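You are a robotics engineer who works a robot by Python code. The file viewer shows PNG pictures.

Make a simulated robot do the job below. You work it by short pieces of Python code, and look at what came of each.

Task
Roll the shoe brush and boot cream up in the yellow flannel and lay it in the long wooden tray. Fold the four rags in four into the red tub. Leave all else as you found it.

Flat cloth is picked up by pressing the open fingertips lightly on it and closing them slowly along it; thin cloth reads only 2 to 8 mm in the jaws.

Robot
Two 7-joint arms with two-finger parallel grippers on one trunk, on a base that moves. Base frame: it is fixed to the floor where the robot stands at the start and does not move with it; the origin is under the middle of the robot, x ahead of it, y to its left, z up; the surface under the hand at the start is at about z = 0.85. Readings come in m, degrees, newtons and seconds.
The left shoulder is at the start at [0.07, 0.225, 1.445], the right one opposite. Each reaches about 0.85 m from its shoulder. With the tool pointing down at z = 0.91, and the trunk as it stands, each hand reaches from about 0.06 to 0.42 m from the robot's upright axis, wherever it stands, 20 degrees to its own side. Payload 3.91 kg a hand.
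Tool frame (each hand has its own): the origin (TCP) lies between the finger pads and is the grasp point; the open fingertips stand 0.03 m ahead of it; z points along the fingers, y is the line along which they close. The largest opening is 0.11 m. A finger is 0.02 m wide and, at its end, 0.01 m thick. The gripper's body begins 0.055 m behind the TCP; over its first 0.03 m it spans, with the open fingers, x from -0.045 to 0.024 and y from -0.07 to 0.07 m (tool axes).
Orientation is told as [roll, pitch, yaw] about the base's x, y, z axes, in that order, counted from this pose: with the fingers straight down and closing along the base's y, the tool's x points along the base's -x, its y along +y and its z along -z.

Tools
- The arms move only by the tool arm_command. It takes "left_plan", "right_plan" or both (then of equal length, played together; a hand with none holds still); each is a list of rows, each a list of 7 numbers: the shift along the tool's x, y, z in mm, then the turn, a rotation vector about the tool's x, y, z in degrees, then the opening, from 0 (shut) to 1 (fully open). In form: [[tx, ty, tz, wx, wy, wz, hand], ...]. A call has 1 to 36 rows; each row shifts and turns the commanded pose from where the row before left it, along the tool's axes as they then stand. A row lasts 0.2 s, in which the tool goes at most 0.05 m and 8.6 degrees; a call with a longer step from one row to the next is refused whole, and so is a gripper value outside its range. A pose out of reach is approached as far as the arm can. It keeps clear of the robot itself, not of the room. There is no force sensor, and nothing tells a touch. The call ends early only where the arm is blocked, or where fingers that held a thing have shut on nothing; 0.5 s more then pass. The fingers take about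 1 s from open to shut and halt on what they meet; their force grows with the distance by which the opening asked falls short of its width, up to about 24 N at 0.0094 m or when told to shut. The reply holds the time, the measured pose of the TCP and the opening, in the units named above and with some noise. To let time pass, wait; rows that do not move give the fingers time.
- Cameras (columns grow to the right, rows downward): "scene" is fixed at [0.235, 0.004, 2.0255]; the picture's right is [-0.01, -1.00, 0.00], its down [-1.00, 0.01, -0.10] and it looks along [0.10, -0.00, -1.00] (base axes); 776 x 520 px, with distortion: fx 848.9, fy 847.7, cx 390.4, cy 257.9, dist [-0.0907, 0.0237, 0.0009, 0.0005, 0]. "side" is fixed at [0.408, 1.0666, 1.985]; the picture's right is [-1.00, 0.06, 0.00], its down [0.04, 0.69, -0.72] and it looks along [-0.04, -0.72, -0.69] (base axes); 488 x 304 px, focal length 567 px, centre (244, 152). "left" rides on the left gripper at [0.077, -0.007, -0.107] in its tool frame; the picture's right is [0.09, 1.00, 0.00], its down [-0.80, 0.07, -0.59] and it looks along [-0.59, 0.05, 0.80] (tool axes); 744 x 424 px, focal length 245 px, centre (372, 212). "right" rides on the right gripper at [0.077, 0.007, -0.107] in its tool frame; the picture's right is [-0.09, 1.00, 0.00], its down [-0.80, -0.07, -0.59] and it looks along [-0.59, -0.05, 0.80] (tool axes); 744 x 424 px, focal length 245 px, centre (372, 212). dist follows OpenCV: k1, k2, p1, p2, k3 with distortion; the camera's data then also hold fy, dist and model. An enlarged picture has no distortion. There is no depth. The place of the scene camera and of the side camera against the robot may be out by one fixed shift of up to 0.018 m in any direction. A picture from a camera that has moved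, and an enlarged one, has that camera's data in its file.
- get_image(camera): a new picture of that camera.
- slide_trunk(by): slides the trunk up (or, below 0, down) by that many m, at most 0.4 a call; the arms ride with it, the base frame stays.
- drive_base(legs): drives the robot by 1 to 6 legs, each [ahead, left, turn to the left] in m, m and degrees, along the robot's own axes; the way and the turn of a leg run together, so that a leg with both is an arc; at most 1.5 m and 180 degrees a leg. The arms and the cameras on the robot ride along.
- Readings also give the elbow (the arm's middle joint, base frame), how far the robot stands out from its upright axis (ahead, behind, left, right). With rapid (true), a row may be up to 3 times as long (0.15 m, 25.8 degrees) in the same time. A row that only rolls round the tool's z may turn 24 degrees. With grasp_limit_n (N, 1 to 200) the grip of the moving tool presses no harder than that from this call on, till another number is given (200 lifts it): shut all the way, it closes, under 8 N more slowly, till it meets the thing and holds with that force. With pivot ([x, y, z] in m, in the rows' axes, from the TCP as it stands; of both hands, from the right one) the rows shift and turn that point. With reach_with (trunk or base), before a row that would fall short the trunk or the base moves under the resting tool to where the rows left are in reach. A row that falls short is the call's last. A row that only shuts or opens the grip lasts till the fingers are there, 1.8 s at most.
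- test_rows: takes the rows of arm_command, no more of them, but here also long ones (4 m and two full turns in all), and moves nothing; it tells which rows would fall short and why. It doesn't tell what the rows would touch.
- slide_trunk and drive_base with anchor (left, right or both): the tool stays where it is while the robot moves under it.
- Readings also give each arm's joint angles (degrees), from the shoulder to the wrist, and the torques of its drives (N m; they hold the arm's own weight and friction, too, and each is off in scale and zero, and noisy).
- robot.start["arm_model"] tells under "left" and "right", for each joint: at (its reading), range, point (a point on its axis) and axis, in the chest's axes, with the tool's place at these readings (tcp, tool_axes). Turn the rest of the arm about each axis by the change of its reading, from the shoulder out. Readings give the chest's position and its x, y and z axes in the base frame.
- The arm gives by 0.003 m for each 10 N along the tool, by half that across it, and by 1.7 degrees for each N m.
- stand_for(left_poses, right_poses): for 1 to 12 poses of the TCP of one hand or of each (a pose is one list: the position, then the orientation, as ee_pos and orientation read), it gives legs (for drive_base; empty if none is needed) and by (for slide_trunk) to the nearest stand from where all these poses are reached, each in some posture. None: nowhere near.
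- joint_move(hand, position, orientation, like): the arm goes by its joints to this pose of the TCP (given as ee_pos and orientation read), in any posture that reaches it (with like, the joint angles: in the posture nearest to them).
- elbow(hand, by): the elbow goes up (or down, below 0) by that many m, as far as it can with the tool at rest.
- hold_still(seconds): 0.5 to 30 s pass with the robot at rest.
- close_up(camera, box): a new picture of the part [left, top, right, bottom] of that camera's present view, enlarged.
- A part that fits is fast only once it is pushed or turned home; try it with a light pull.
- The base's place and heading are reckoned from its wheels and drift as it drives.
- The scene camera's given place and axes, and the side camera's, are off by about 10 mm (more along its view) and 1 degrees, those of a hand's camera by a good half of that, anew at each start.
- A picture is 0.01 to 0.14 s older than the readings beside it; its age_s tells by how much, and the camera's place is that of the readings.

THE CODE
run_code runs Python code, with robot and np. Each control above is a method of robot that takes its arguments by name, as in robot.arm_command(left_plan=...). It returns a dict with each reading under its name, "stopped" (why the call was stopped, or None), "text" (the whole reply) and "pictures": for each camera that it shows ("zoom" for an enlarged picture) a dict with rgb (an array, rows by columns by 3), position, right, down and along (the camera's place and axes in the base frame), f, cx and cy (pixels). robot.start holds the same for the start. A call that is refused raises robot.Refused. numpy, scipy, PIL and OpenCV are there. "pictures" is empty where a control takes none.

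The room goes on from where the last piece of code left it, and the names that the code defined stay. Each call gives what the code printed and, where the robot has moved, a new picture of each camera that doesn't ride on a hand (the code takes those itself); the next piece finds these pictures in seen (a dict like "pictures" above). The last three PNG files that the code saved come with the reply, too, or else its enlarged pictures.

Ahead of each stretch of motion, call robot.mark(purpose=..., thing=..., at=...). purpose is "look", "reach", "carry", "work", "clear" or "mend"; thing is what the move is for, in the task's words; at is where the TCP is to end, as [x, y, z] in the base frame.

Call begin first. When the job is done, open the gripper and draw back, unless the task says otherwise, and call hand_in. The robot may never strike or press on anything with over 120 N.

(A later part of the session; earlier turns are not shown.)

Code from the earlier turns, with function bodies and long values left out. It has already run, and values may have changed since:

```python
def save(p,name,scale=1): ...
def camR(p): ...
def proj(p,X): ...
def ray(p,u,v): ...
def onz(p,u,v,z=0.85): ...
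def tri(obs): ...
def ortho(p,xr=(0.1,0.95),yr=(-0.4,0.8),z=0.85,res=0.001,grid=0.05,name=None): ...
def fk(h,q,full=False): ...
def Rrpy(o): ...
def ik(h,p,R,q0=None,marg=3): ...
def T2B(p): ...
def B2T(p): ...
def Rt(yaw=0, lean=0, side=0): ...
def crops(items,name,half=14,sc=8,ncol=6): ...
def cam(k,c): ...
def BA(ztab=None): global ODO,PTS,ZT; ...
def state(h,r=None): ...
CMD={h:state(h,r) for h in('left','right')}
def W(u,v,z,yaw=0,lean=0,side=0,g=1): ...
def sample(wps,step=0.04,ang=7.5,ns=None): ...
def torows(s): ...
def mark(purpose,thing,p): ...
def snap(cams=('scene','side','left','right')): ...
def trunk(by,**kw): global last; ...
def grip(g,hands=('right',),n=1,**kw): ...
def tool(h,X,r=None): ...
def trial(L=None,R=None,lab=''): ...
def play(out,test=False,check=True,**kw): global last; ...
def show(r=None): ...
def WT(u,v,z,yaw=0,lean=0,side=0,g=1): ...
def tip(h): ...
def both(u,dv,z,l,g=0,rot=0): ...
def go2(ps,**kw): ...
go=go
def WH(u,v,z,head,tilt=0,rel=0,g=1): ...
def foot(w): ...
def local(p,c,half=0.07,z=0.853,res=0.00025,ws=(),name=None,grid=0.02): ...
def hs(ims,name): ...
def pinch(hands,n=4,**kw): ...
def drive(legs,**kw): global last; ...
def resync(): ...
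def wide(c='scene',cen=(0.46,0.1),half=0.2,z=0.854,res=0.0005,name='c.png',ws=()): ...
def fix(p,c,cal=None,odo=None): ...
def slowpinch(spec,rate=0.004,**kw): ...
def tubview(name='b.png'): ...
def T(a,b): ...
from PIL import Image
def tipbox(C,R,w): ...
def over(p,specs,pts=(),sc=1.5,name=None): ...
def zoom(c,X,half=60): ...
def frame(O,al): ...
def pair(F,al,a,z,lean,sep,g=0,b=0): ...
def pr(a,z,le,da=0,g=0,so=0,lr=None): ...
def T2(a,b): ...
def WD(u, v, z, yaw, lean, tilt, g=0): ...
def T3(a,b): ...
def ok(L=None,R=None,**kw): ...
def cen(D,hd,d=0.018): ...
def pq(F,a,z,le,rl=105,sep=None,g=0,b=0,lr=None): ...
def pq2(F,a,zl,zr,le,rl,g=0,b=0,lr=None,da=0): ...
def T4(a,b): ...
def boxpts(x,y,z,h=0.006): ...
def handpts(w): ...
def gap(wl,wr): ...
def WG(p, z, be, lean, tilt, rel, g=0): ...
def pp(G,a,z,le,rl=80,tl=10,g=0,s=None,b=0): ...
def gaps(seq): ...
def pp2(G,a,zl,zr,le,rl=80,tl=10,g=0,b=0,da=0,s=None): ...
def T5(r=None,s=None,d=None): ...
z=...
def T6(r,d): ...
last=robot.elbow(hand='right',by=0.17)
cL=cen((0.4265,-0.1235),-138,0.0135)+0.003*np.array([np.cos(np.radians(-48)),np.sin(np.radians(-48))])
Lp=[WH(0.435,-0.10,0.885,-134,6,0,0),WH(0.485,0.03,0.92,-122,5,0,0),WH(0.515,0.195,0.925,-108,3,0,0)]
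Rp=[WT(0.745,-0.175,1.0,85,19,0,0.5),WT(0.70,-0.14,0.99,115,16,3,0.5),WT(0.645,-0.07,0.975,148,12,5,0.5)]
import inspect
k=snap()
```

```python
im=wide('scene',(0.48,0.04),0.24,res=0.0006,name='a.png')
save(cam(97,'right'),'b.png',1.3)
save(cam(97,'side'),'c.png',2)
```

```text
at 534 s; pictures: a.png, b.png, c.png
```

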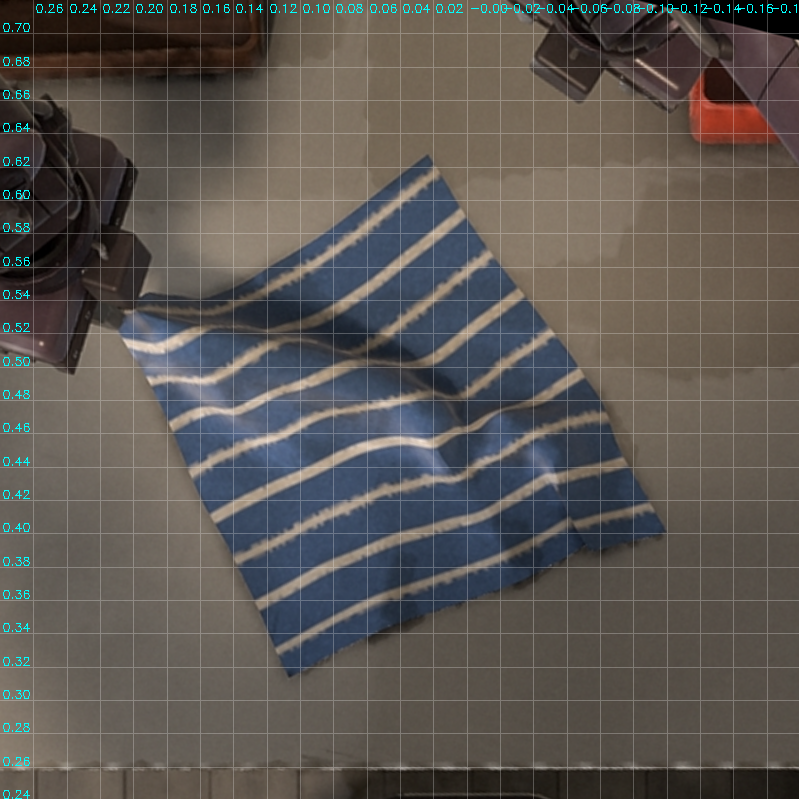

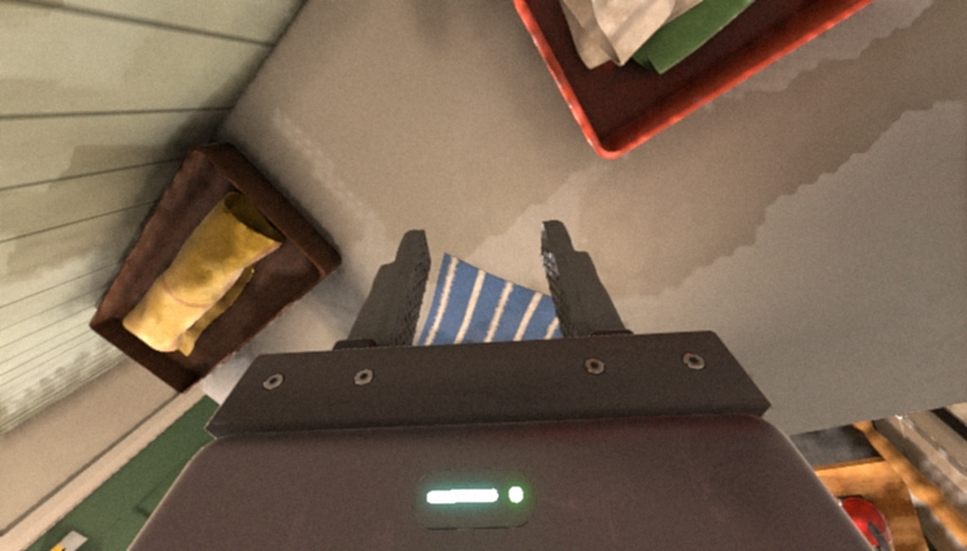

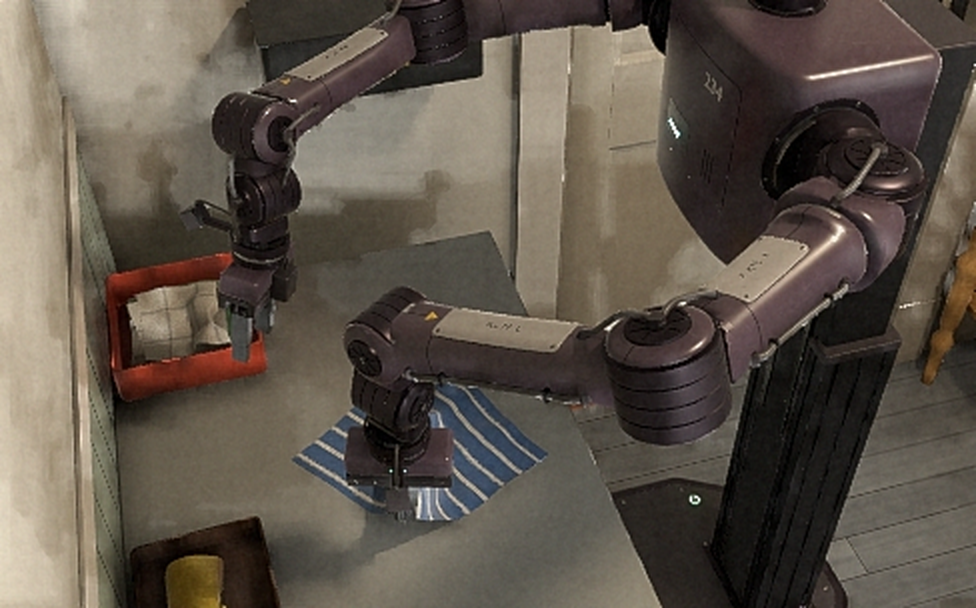

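```python
D=(0.627,0.024)
c=cen(D,170,0.014);print(c)
for le in (2,5,8,11):
    w=[WH(c[0]+0.003,c[1]-0.015,0.905,-10,le+2,174,0.48),WH(*c,0.868,-10,le,180,0.48),WH(*c,0.8502,-10,le,180,0.48)]
    print(le,w[-1].round(3),ok(R=w),gap(CMD['left'],w[-1]))
```

```text
[0.61321269 0.02643107]
2 [  0.612   0.027   0.88  169.994   1.97   -0.347   0.48 ] True 0.0543
5 [  0.611   0.027   0.88  169.963   4.924  -0.87    0.48 ] True 0.0518
8 [  0.609   0.027   0.88  169.904   7.878  -1.398   0.48 ] True 0.0506
11 [  0.608   0.027   0.88  169.817  10.831  -1.933   0.48 ] True 0.0498
at 534 s; pictures: scene, side
```

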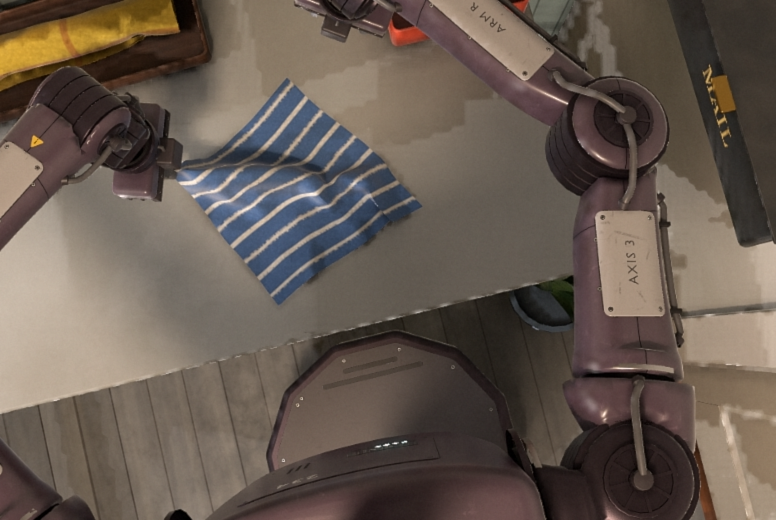

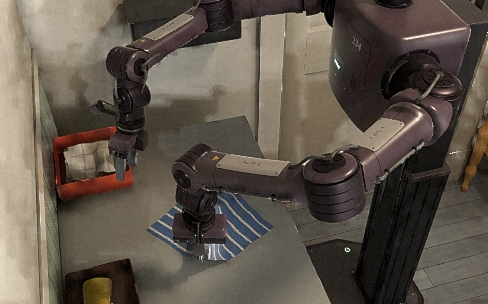

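```python
wp=WH(*c,0.8502,-10,3,180,0.48)
mark('reach','blue rag',wp)
go(R=[WH(c[0]+0.006,c[1]-0.018,0.91,-10,6,173,0.48),WH(*c,0.872,-10,3,180,0.48)])
k=snap()
local(cam(k,'right'),c,ws=[wp],name='a.png');print(B2T(last['right_elbow']))
```

```text
l [0.5158 0.1994 0.9547] [-107.8   -0.9   -2.5] w 0.0023 err [ 0.3  2.9 -0.3] q [94, 34, -112, 86, -68, 6, 35] tq [18.28, -0.52, 8.17, -0.16]
r [0.6146 0.0291 0.9012] [169.9   3.1  -0.8] w 0.0519 err [ 2.9  2.4 -0.8] q [79, -19, -131, 17, -64, 28, -32] tq [23.32, -1.21, 2.18, -4.04]
t 535.5 chest z 1.3098 
snap 98
[ 0.33465414 -0.08423543  1.246     ]
at 536 s; pictures: scene, side, a.png
```

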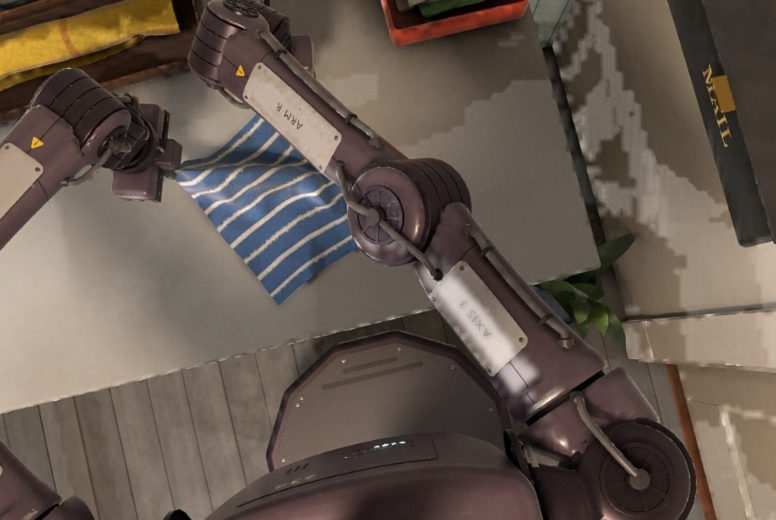

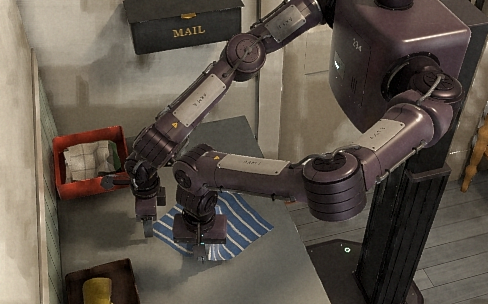

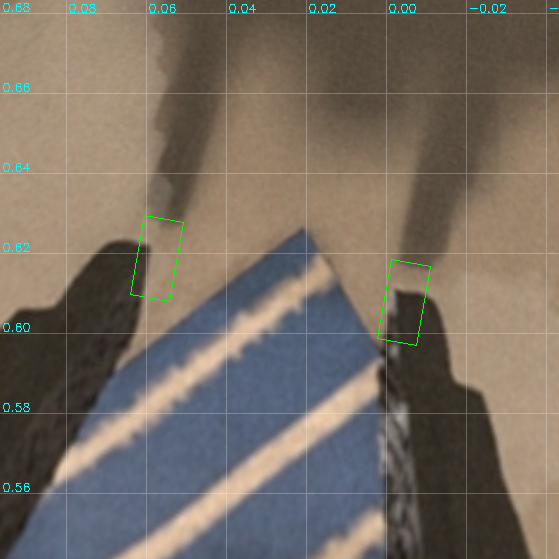

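```python
c=cen((0.626,0.0205),170,0.014)-np.array([0.0015,0.0015])
wp=WH(*c,0.8505,-10,4.5,180,0.48)
go(R=[wp],step=0.012)
k=snap()
local(cam(k,'right'),c,ws=[np.r_[state('right')[:6],0.48]],name='a.png')
```

```text
l [0.5157 0.1988 0.9548] [-107.8   -0.9   -2.5] w 0.0023 err [ 0.2  2.3 -0.2] q [94, 34, -112, 86, -68, 6, 35] tq [17.88, -0.06, 8.01, 0.01]
r [0.6111 0.0236 0.8806] [169.9   4.4  -0.7] w 0.0519 err [2.7 1.8 0.2] q [79, -16, -129, 24, -61, 23, -29] tq [21.02, -1.78, 2.43, -3.23]
t 536.3 chest z 1.3103 
snap 99
at 536 s; pictures: scene, side, a.png
```

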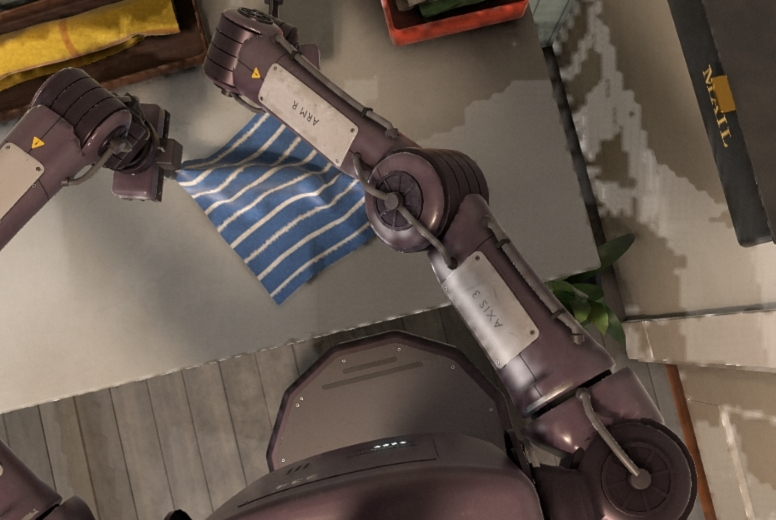

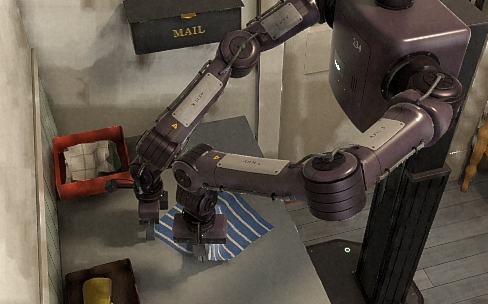

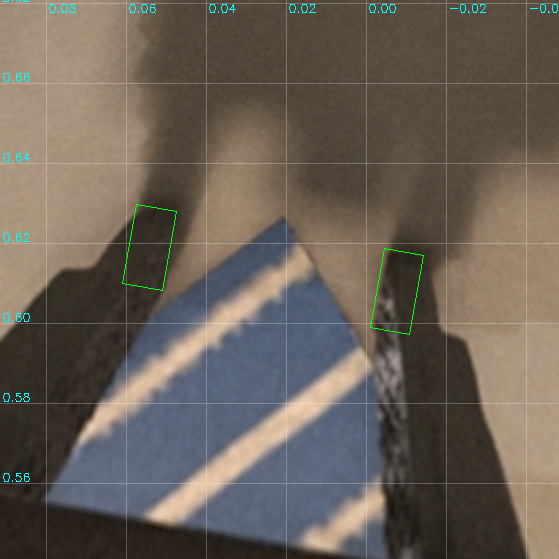

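```python
pinch(['right'],n=4)
k=snap()
local(cam(k,'right'),c,name='a.png')
```

```text
l [0.5156 0.1995 0.9547] [-107.8   -0.9   -2.5] w 0.0023 err [ 0.1  3.  -0.3] q [94, 33, -112, 86, -68, 6, 35] tq [18.16, -0.26, 7.93, 0.09]
r [0.6102 0.025  0.8806] [170.    4.4  -0.7] w 0.0027 err [1.8 3.2 0.2] q [79, -16, -128, 24, -61, 22, -29] tq [21.0, -0.26, 2.17, -3.05]
t 543.6 chest z 1.3102 
snap 100
at 544 s; pictures: scene, side, a.png
```

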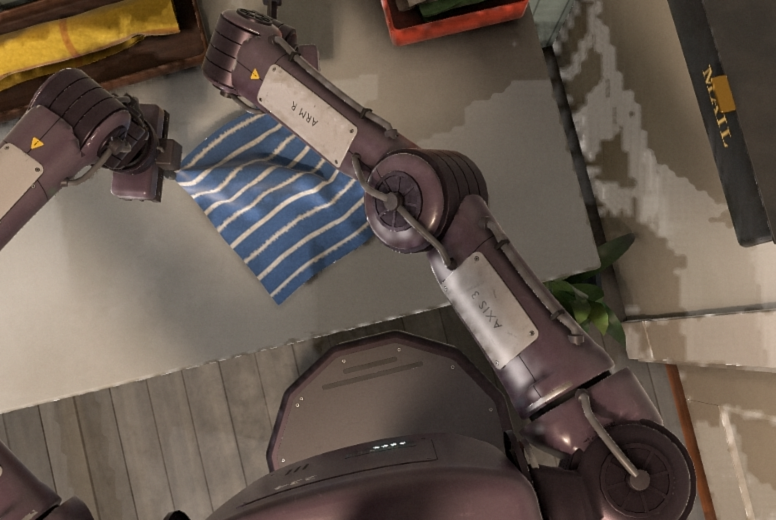

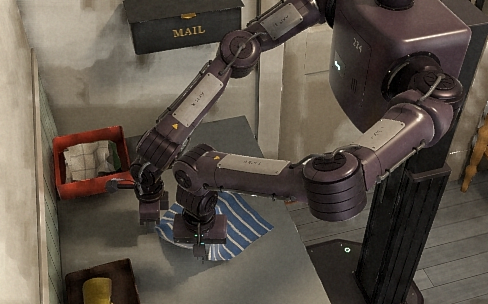

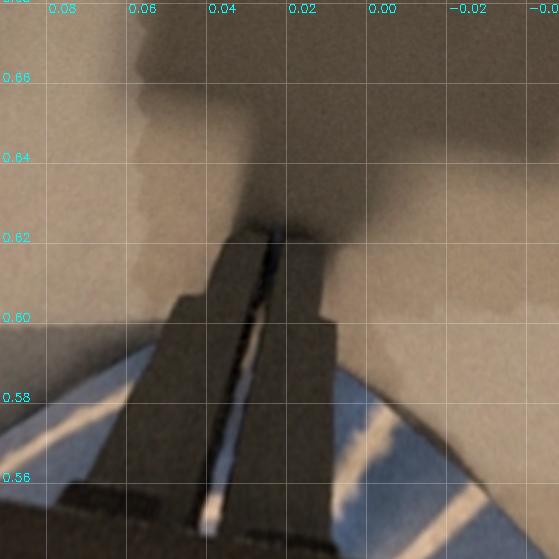

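```python
al=33; F=frame((0.578,0.152),al); sep=0.228
mid=pq(F,-0.025,1.0,12,112,b=-0.012,sep=0.222); hang=pq(F,0,1.14,25,105)
r0=WH(0.612,0.024,0.88,-5,7,168,0); l0=WH(0.508,0.205,0.94,-108,0,8,0)
print(CMD['left'].round(3),CMD['right'].round(3)); print(l0.round(3),r0.round(3)); print(mid[0].round(3),mid[1].round(3)); print(hang[0].round(3),hang[1].round(3))
seq=[(l0,r0),mid,hang]
print(ok(L=[s[0] for s in seq],R=[s[1] for s in seq]),gaps(seq))
```

```text
[   0.515    0.196    0.955 -107.977   -0.927   -2.853    0.   ] [  0.608   0.022   0.88  169.97    4.431  -0.783   0.   ]
[   0.508    0.205    0.97  -100.      -0.      -0.       0.   ] [  0.608   0.024   0.91  162.963   6.973  -0.613   0.   ]
[  0.498   0.218   1.029 -78.419  10.042   6.604   0.   ] [  0.619   0.032   1.029 145.581  10.042   6.604   0.   ]
[  0.505   0.241   1.167 -69.377  20.759  14.25    0.   ] [  0.629   0.049   1.167 140.623  20.759  14.25    0.   ]
True [0.0584, 0.0764, 0.1002]
at 544 s; pictures: scene, side
```

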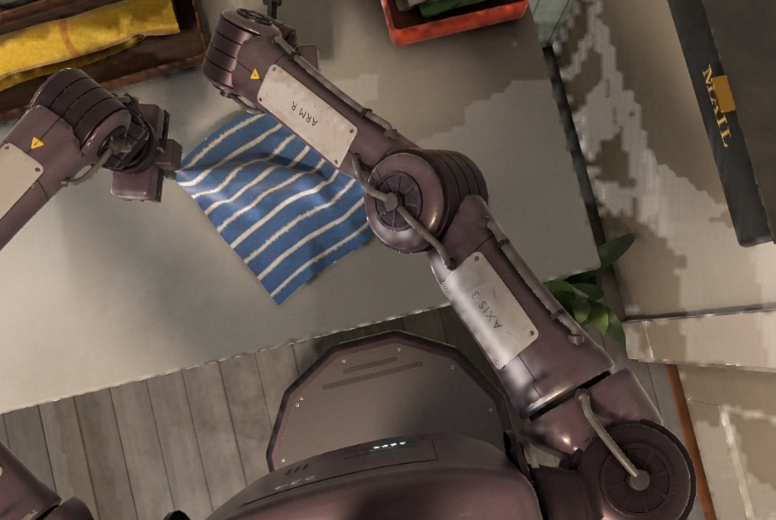

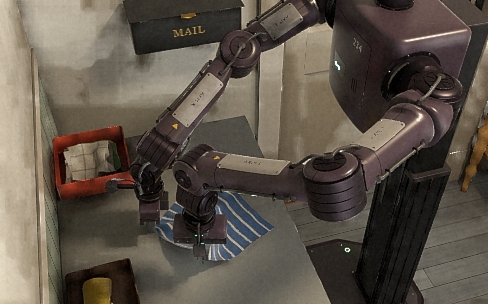

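```python
mark('work','blue rag',hang[1])
go(L=[s[0] for s in seq],R=[s[1] for s in seq],step=0.035)
k=snap();print(B2T(last['right_elbow']))
save(cam(k,'left'),'a.png',1.3);save(cam(k,'right'),'b.png',1.3)
z=zoom('side',np.r_[F(0,0),1.0],0.22);save(z,'c.png',1)
```

```text
l [0.506  0.243  1.1664] [-69.2  20.6  14.5] w 0.0023 err [ 0.7  2.3 -0.8] q [135, 35, -126, 113, -76, 6, 88] tq [14.48, -1.8, 6.26, -2.97]
r [0.6292 0.0509 1.1663] [140.5  20.9  14. ] w 0.0027 err [-0.3  1.4 -0.9] q [104, 11, -94, 68, -71, 2, 11] tq [23.14, 2.49, 7.17, -2.17]
t 546.2 chest z 1.3102 
snap 101
[ 0.35270532 -0.23498076  1.382     ]
Traceback (most recent call last):
  File "code183", line 5, in <module>
    z=zoom('side',np.r_[F(0,0),1.0],0.22);save(z,'c.png',1)
  File "code93", line 22, in zoom
    return fix(robot.close_up(camera=c,box=[int(x-hx),int(y-half),int(x+hx),int(y+half)])['pictures']['zoom'],c)
               ~~~~~~~~~~~~~~^^^^^^^^^^^^^^^^^^^^^^^^^^^^^^^^^^^^^^^^^^^^^^^^^^^^^^^^^^^^
Refused: the box must be [left, top, right, bottom]
at 547 s; pictures: scene, side, a.png, b.png
```

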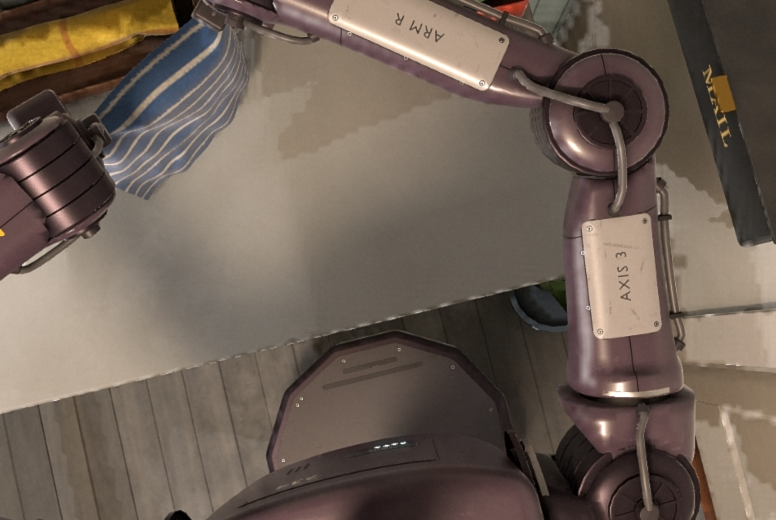

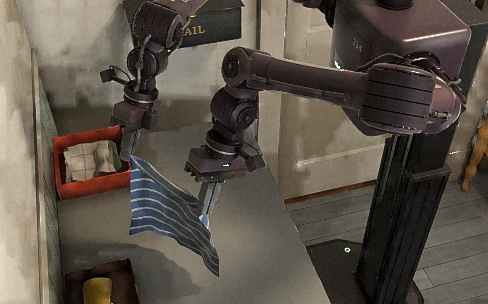

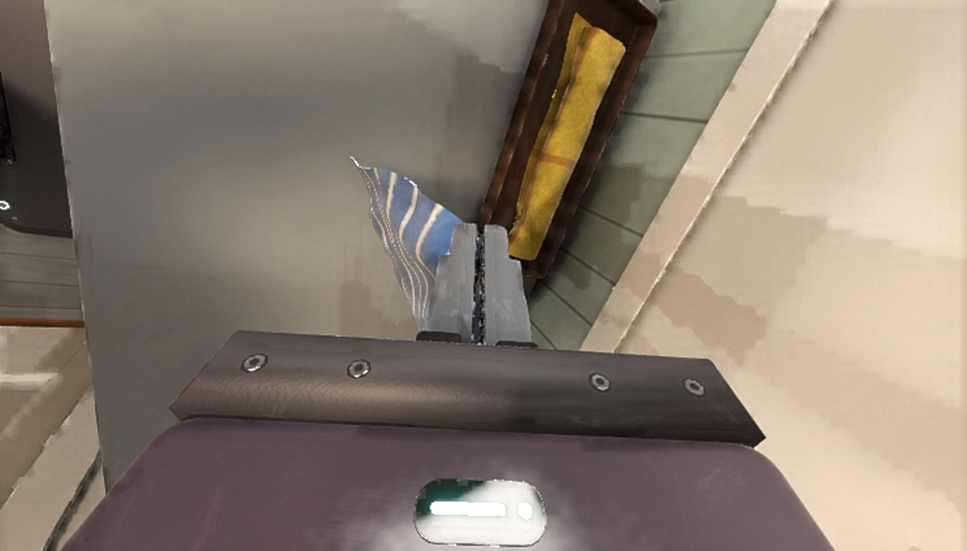

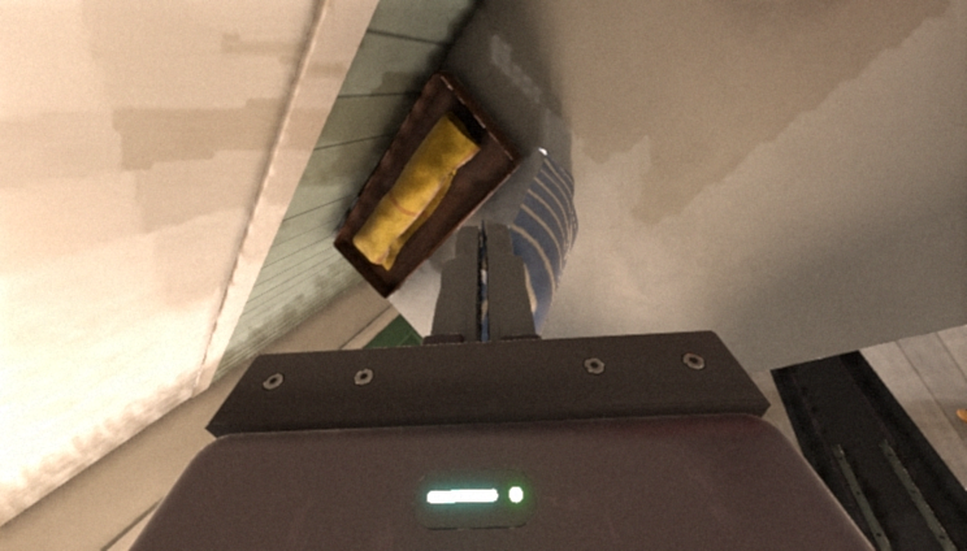

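```python
zs=fix(robot.close_up(camera='side',box=[100,130,260,290])['pictures']['zoom'],'side');save(zs,'a.png',2)
zc=fix(robot.close_up(camera='scene',box=[60,0,300,220])['pictures']['zoom'],'scene');save(zc,'b.png',1.5)
print(zs['rgb'].shape,zc['rgb'].shape)
```

```text
(304, 488, 3) (519, 776, 3)
at 550 s; pictures: a.png, b.png
```

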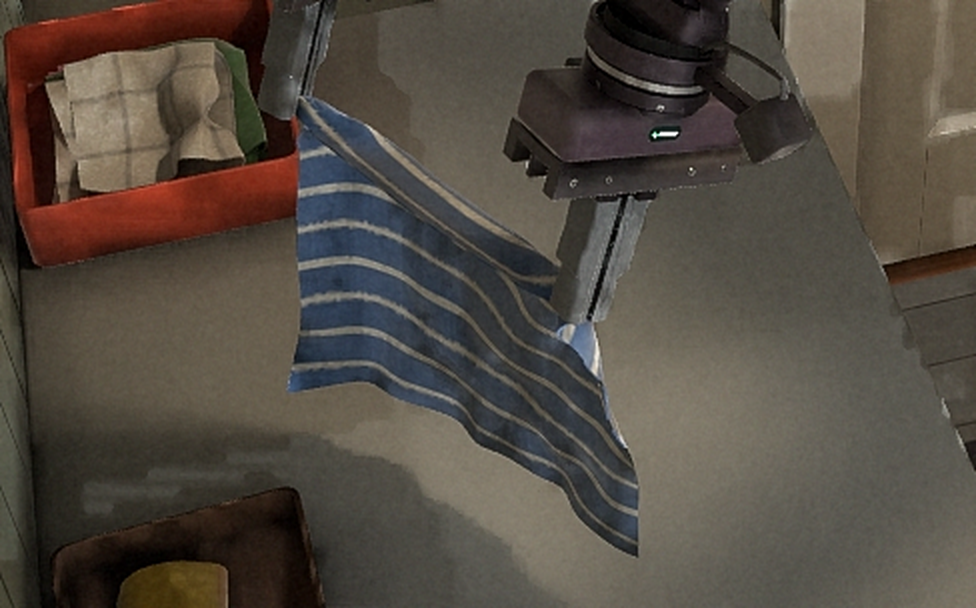

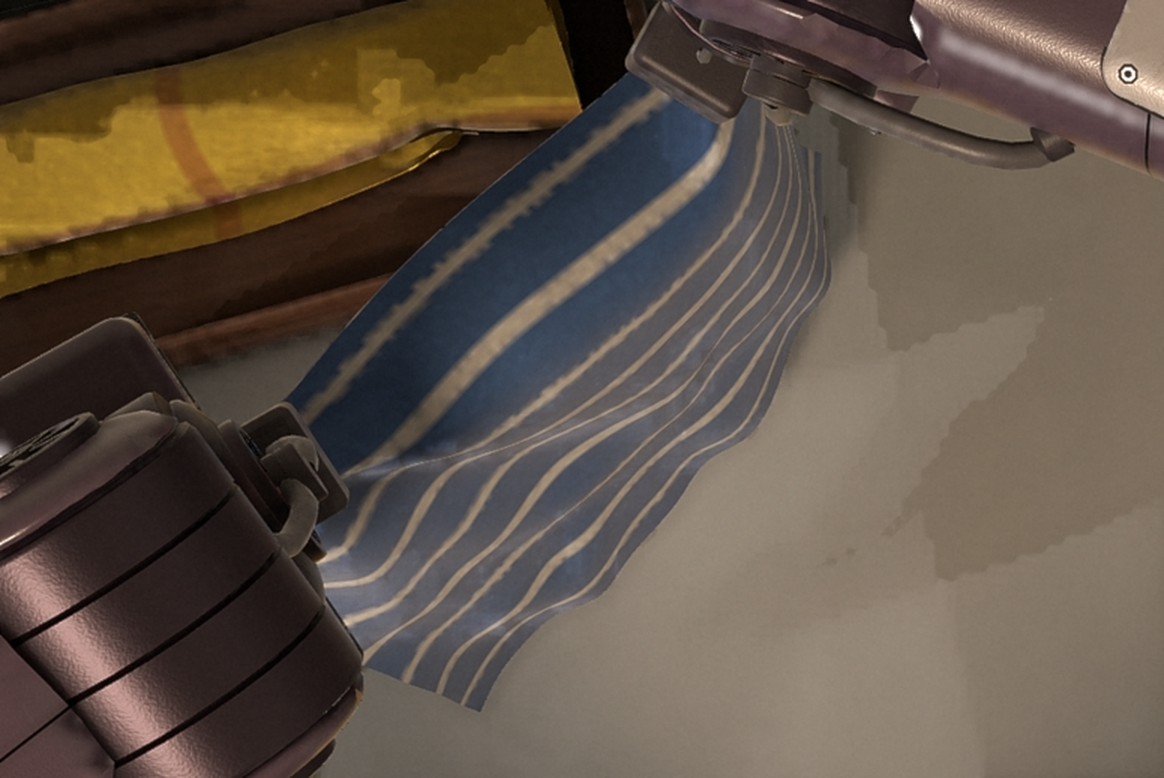

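```python
LL=tri([(zs,638/2,555/2),(zc,481/1.5,711/1.5),(cam(101,'left'),352/1.3,157/1.3)]);print(LL)
LR=tri([(zs,289/2,391/2),(cam(101,'right'),542/1.3,151/1.3)]);print(LR)
print(np.linalg.norm(LL[0]-LR[0]),tip('left'),tip('right'),np.linalg.norm(LL[0]-tip('left')),np.linalg.norm(LR[0]-tip('right')))
```

```text
(array([0.48602443, 0.23904967, 0.89842644]), [0.003, 0.0045, 0.007])
(array([0.66746143, 0.07617271, 0.91698589]), [0.0028, 0.0028])
0.24452554609447474 [0.51591115 0.24760844 1.14      ] [0.64008885 0.05639156 1.14      ] 0.24356570906984212 0.22555674849842783
at 550 s; pictures: none, as the robot has not moved
```

```python
sep=0.237
lay=[pq2(F,*x) for x in [(0.008,1.099,1.082,27,98),(-0.037,1.064,1.047,27,95),(-0.108,1.016,1.003,23,95),(-0.175,0.968,0.962,15,95),(-0.215,0.938,0.938,8,95)]]
print(ok(L=[s[0] for s in lay],R=[s[1] for s in lay]),gaps(lay))
mark('work','blue rag',lay[-1][1])
go(L=[s[0] for s in lay[:3]],R=[s[1] for s in lay[:3]],step=0.025)
k=snap();print(B2T(last['right_elbow']))
zs=fix(robot.close_up(camera='side',box=[100,130,300,290])['pictures']['zoom'],'side');save(zs,'a.png',2)
im=wide('scene',(0.5,0.1),0.22,res=0.0006,name='b.png')
```

```text
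True [0.1071, 0.1133, 0.1132, 0.113, 0.113]
l [0.4144 0.1862 1.0434] [-59.7  19.3  13.1] w 0.0023 err [ 1.3  0.1 -0.2] q [121, 26, -126, 127, -71, -9, 123] tq [13.19, 0.73, 5.01, -0.43]
r [ 0.5407 -0.0119  1.0299] [130.3  19.2  13.6] w 0.0027 err [-1.4  0.7 -0.7] q [90, 30, -96, 97, -64, -13, 26] tq [20.59, 2.33, 8.11, -1.42]
t 552.2 chest z 1.3099 
snap 102
[ 0.33316542 -0.33001334  1.307     ]
at 553 s; pictures: scene, side, a.png, b.png
```

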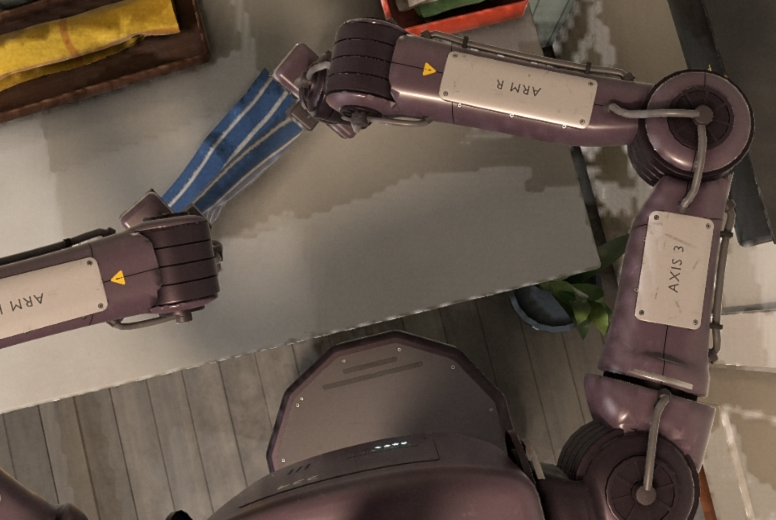

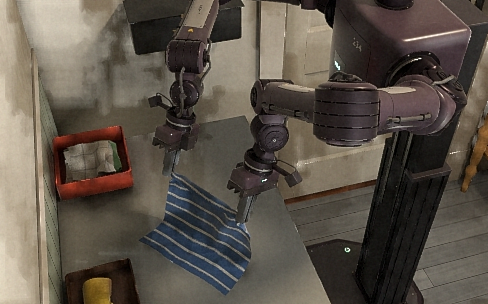

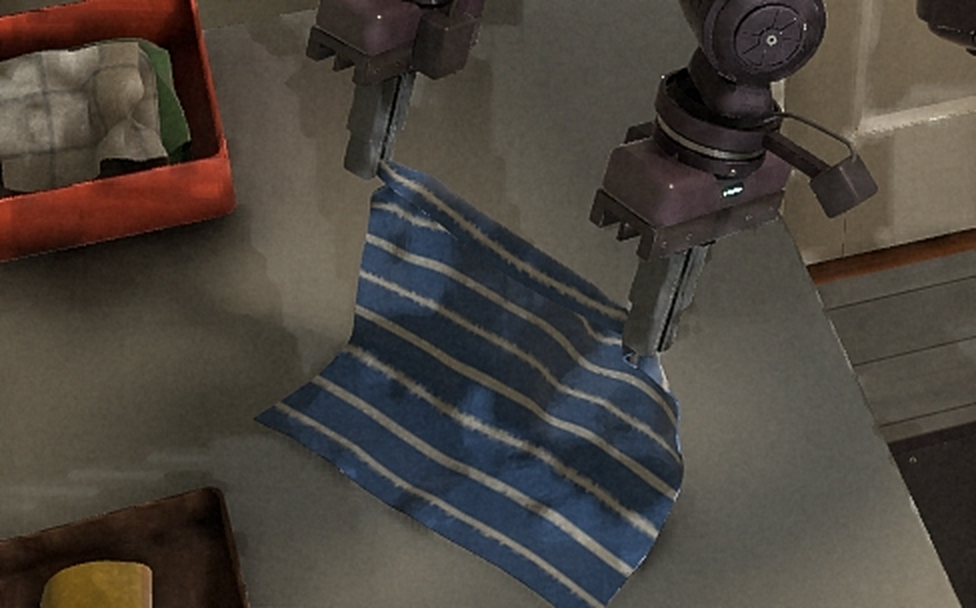

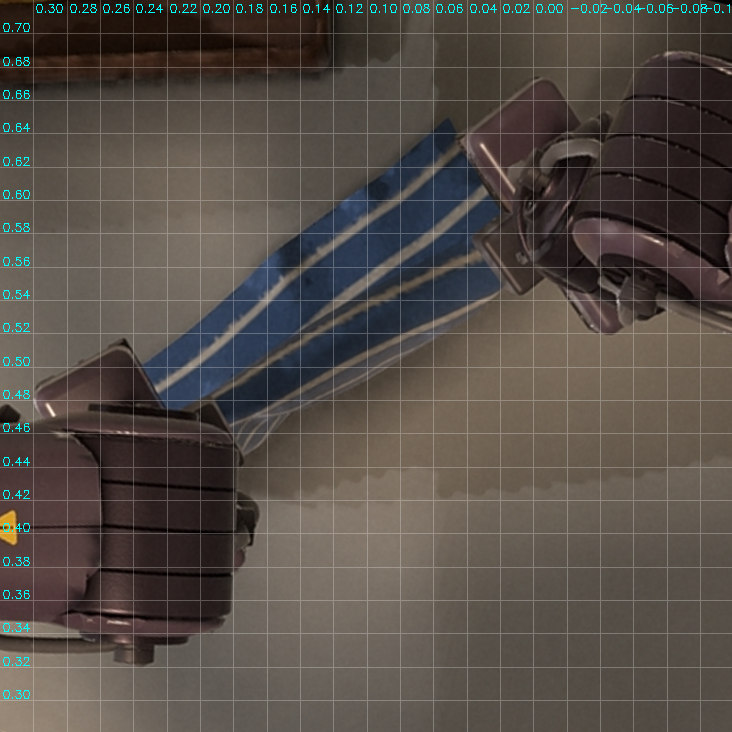

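```python
cz=last['chest position'][2]
E=B2T(last['right_elbow']);print(E,last['chest position'])
S=np.array([0.056,-0.199,cz]); 
def wrist(w): return w[:3]-0.19*Rt(*w[3:6])[:,2]
Wn=wrist(CMD['right']);l1=np.linalg.norm(E-S);l2=np.linalg.norm(E-Wn);print(l1,l2,Wn)
def elb(Wp,Eprev):
    d=np.linalg.norm(Wp-S);n=(Wp-S)/d;a=(l1**2-l2**2+d*d)/(2*d);r=np.sqrt(l1**2-a*a);C=S+a*n
    e=Eprev-C;e-=n*(e@n);return C+r*e/np.linalg.norm(e)
Ep=E
for w in lay[3:]:
    Ep=elb(wrist(w[1]),Ep);print(Ep.round(3))
```

```text
[ 0.33316542 -0.33001334  1.307     ] [-0.0065, 0.0259, 1.3099]
0.3065837134749058 0.3294648271121499 [ 0.47987047 -0.05302111  1.20551107]
[ 0.325 -0.345  1.315]
[ 0.325 -0.347  1.316]
at 553 s; pictures: none, as the robot has not moved
```

```python
Ep=np.array([0.3527,-0.235,1.382])
for w in lay[:3]:
    Ep=elb(wrist(w[1]),Ep);print(Ep.round(3))
```

```text
[ 0.353 -0.229  1.378]
[ 0.346 -0.251  1.395]
[ 0.337 -0.268  1.411]
at 553 s; pictures: none, as the robot has not moved
```

```python
def circ(Wp):
    d=np.linalg.norm(Wp-S);n=(Wp-S)/d;a=(l1**2-l2**2+d*d)/(2*d);r=np.sqrt(l1**2-a*a);C=S+a*n
    e1=np.cross(n,[0,0,1]);e1/=np.linalg.norm(e1);e2=np.cross(e1,n)
    return np.array([C+r*(np.cos(t)*e1+np.sin(t)*e2) for t in np.radians([60,40,20,0,-20,-40])])
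for w in lay[2:]: print(circ(wrist(w[1])).round(3).tolist())
```

```text
[[0.33, -0.221, 1.446], [0.338, -0.279, 1.399], [0.337, -0.32, 1.334], [0.325, -0.338, 1.261], [0.304, -0.331, 1.188], [0.278, -0.3, 1.124]]
[[0.332, -0.233, 1.439], [0.336, -0.297, 1.389], [0.327, -0.342, 1.323], [0.308, -0.363, 1.247], [0.28, -0.357, 1.172], [0.247, -0.325, 1.105]]
[[0.336, -0.235, 1.429], [0.337, -0.301, 1.38], [0.324, -0.347, 1.314], [0.301, -0.37, 1.239], [0.269, -0.365, 1.164], [0.232, -0.333, 1.098]]
at 553 s; pictures: none, as the robot has not moved
```

```python
last=robot.elbow(hand='right',by=0.08);print(B2T(last['right_elbow']));show()
go(L=[s[0] for s in lay[3:]],R=[s[1] for s in lay[3:]],step=0.025)
k=snap();print(B2T(last['right_elbow']))
zs=fix(robot.close_up(camera='side',box=[120,150,320,304])['pictures']['zoom'],'side');save(zs,'a.png',2)
im=wide('scene',(0.5,0.1),0.22,res=0.0006,name='b.png')
```

```text
[ 0.33413889 -0.30767386  1.384     ]
l [0.4144 0.1869 1.0432] [-59.7  19.2  13. ] w 0.0023 err [ 1.4  0.8 -0.4] q [121, 27, -126, 127, -71, -9, 123] tq [13.6, 0.44, 4.7, -0.36]
r [ 0.5409 -0.0111  1.0295] [130.2  19.1  13.4] w 0.0027 err [-1.3  1.5 -1.1] q [107, 25, -119, 99, -48, -3, 36] tq [20.76, 3.11, 6.6, -2.82]
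t 553.9 chest z 1.3101 
l [0.3306 0.1322 0.9672] [-61.5   7.    4.6] w 0.0023 err [ 1.   0.2 -0.5] q [107, 22, -125, 128, -64, -10, 129] tq [13.06, 0.72, 4.97, 1.71]
r [ 0.4575 -0.0662  0.9669] [128.4   7.    4.6] w 0.0027 err [-1.2  0.5 -0.8] q [104, 27, -124, 106, -54, -1, 38] tq [18.95, 1.08, 6.24, -2.24]
t 555.7 chest z 1.3114 
snap 103
[ 0.33201236 -0.3215475   1.369     ]
at 556 s; pictures: scene, side, a.png, b.png
```

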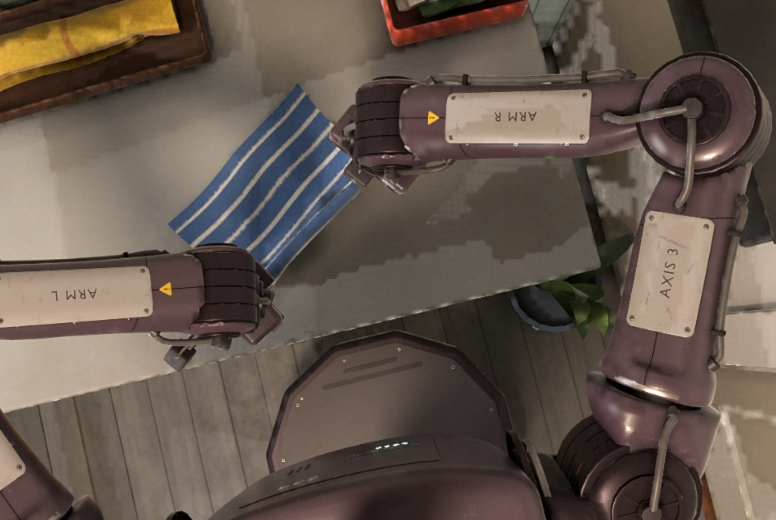

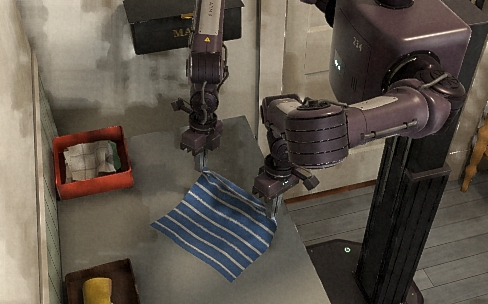

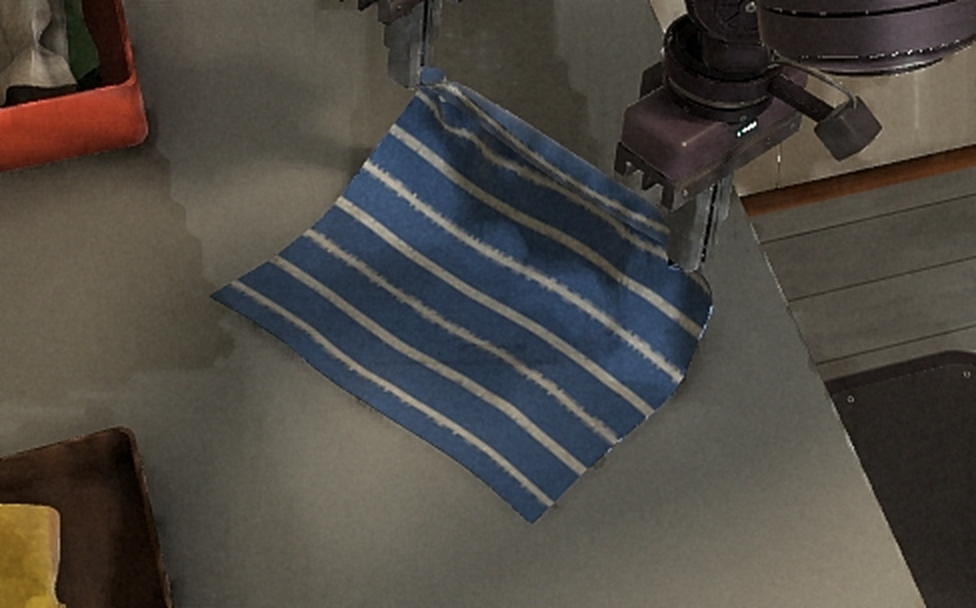

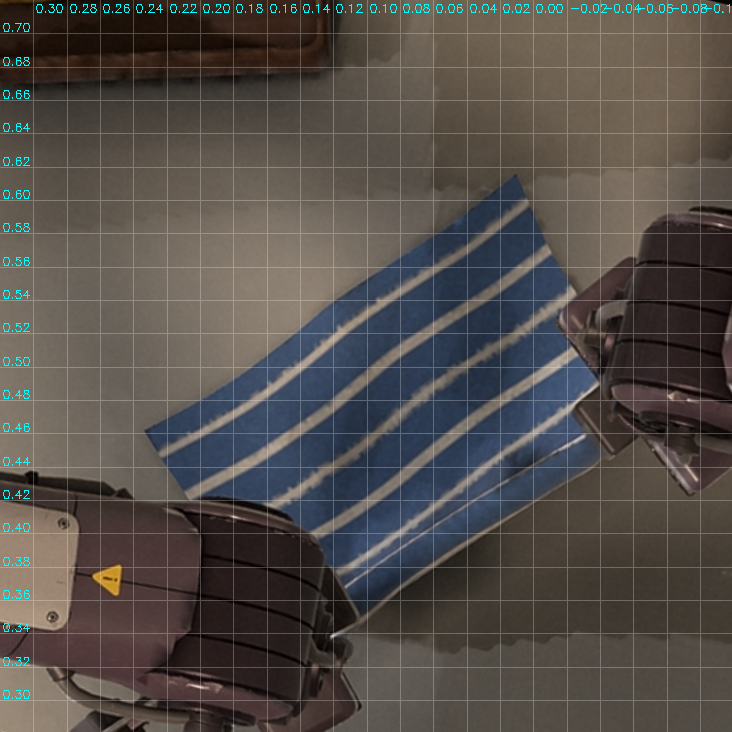

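```python
save(cam(103,'left'),'a.png',1.3);save(cam(103,'right'),'b.png',1.3)
z=zoom('scene',np.array([0.40,0.04,0.93]),70);save(z,'c.png',1.3)
```

```text
at 556 s; pictures: a.png, b.png, c.png
```

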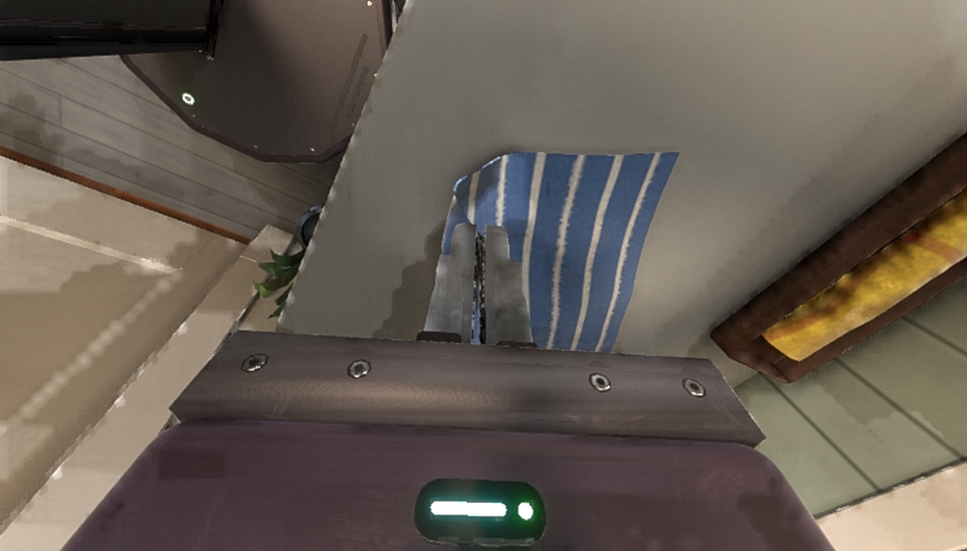

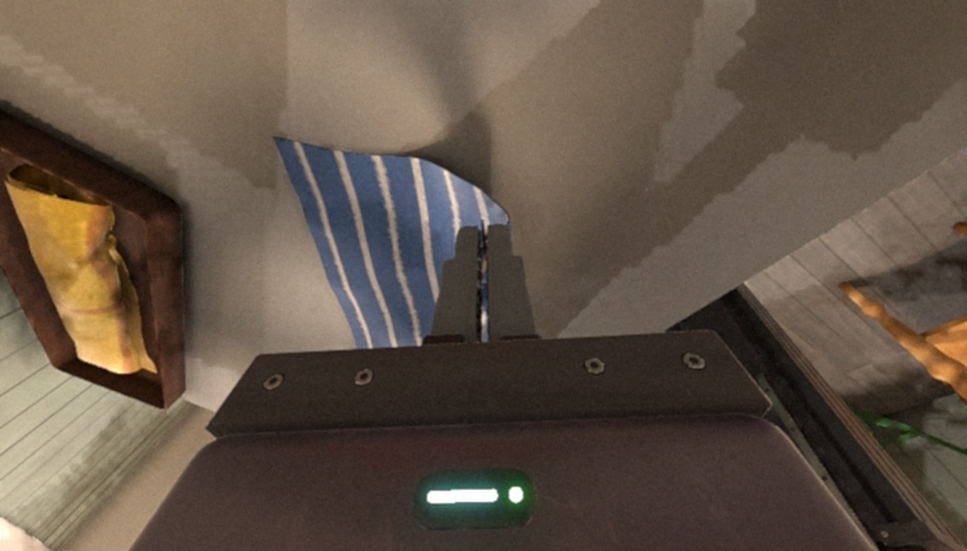

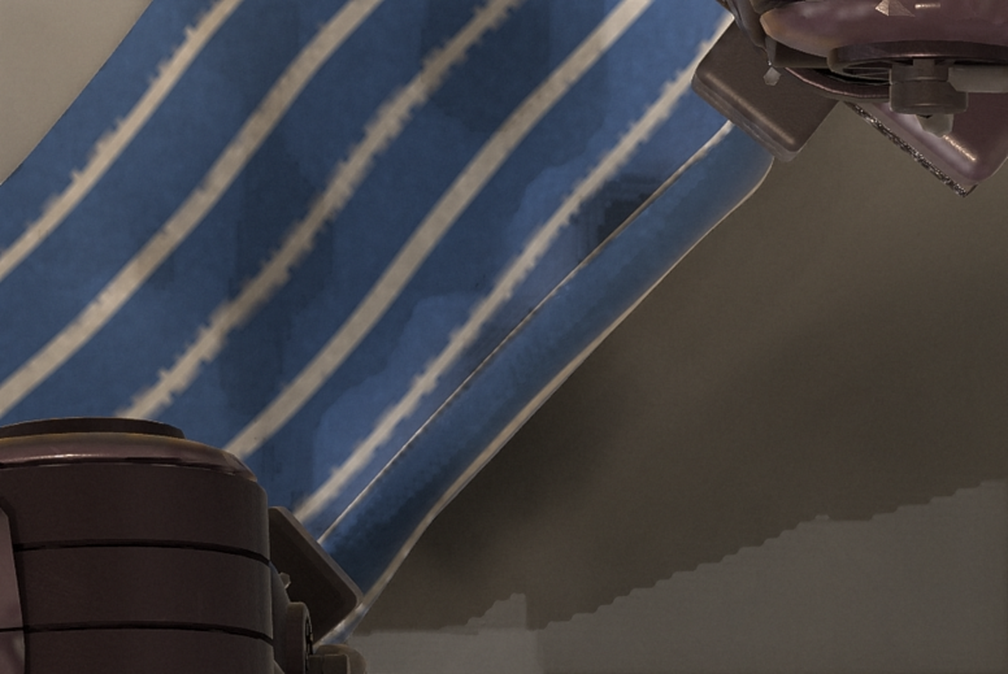

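```python
al=34.6; F2=frame((0.538,0.1215),al); sep=0.240
arc=[pq2(F2,a,z,z,le,rl,lr=lr,b=b) for a,z,le,rl,lr,b in [(-0.122,0.938,2,105,2,0.004),(-0.075,0.917,-3,117,-1,0.001),(-0.036,0.891,-5,126,0,0),(-0.016,0.869,-5,130,0,0)]]
print(ok(L=[s[0] for s in arc],R=[s[1] for s in arc]),gaps(arc))
mark('work','blue rag',arc[-1][1])
go(L=[s[0] for s in arc],R=[s[1] for s in arc],step=0.018)
k=snap();print(B2T(last['right_elbow']))
zs=fix(robot.close_up(camera='side',box=[120,150,320,304])['pictures']['zoom'],'side');save(zs,'a.png',2)
Image.fromarray(np.hstack([local(cam(k,'left'),tip('left')[:2],0.06,ws=[CMD['left']]),local(cam(k,'right'),tip('right')[:2],0.06,ws=[CMD['right']])])).save('c.png')
im=wide('scene',(0.5,0.1),0.2,res=0.0006,name='b.png');print(tip('left'),tip('right'))
```

```text
True [0.1142, 0.1161, 0.112, 0.1064]
l [0.4609 0.2135 0.8985] [-95.   -3.7  -3.3] w 0.0023 err [ 2.   0.8 -0.4] q [96, 35, -128, 95, -54, 7, 54] tq [14.9, 0.58, 4.05, 0.02]
r [0.5917 0.0182 0.8968] [164.5  -0.3   0.1] w 0.0027 err [-1.2  4.5 -2.2] q [85, -11, -128, 36, -61, 26, -19] tq [26.72, 5.19, 1.62, -5.32]
t 558.5 chest z 1.3107 
snap 104
[ 0.35278588 -0.12629776  1.271     ]
[0.45668857 0.21119086 0.869     ] [0.59297107 0.01363814 0.869     ]
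at 559 s; pictures: scene, side, a.png, c.png, b.png
```

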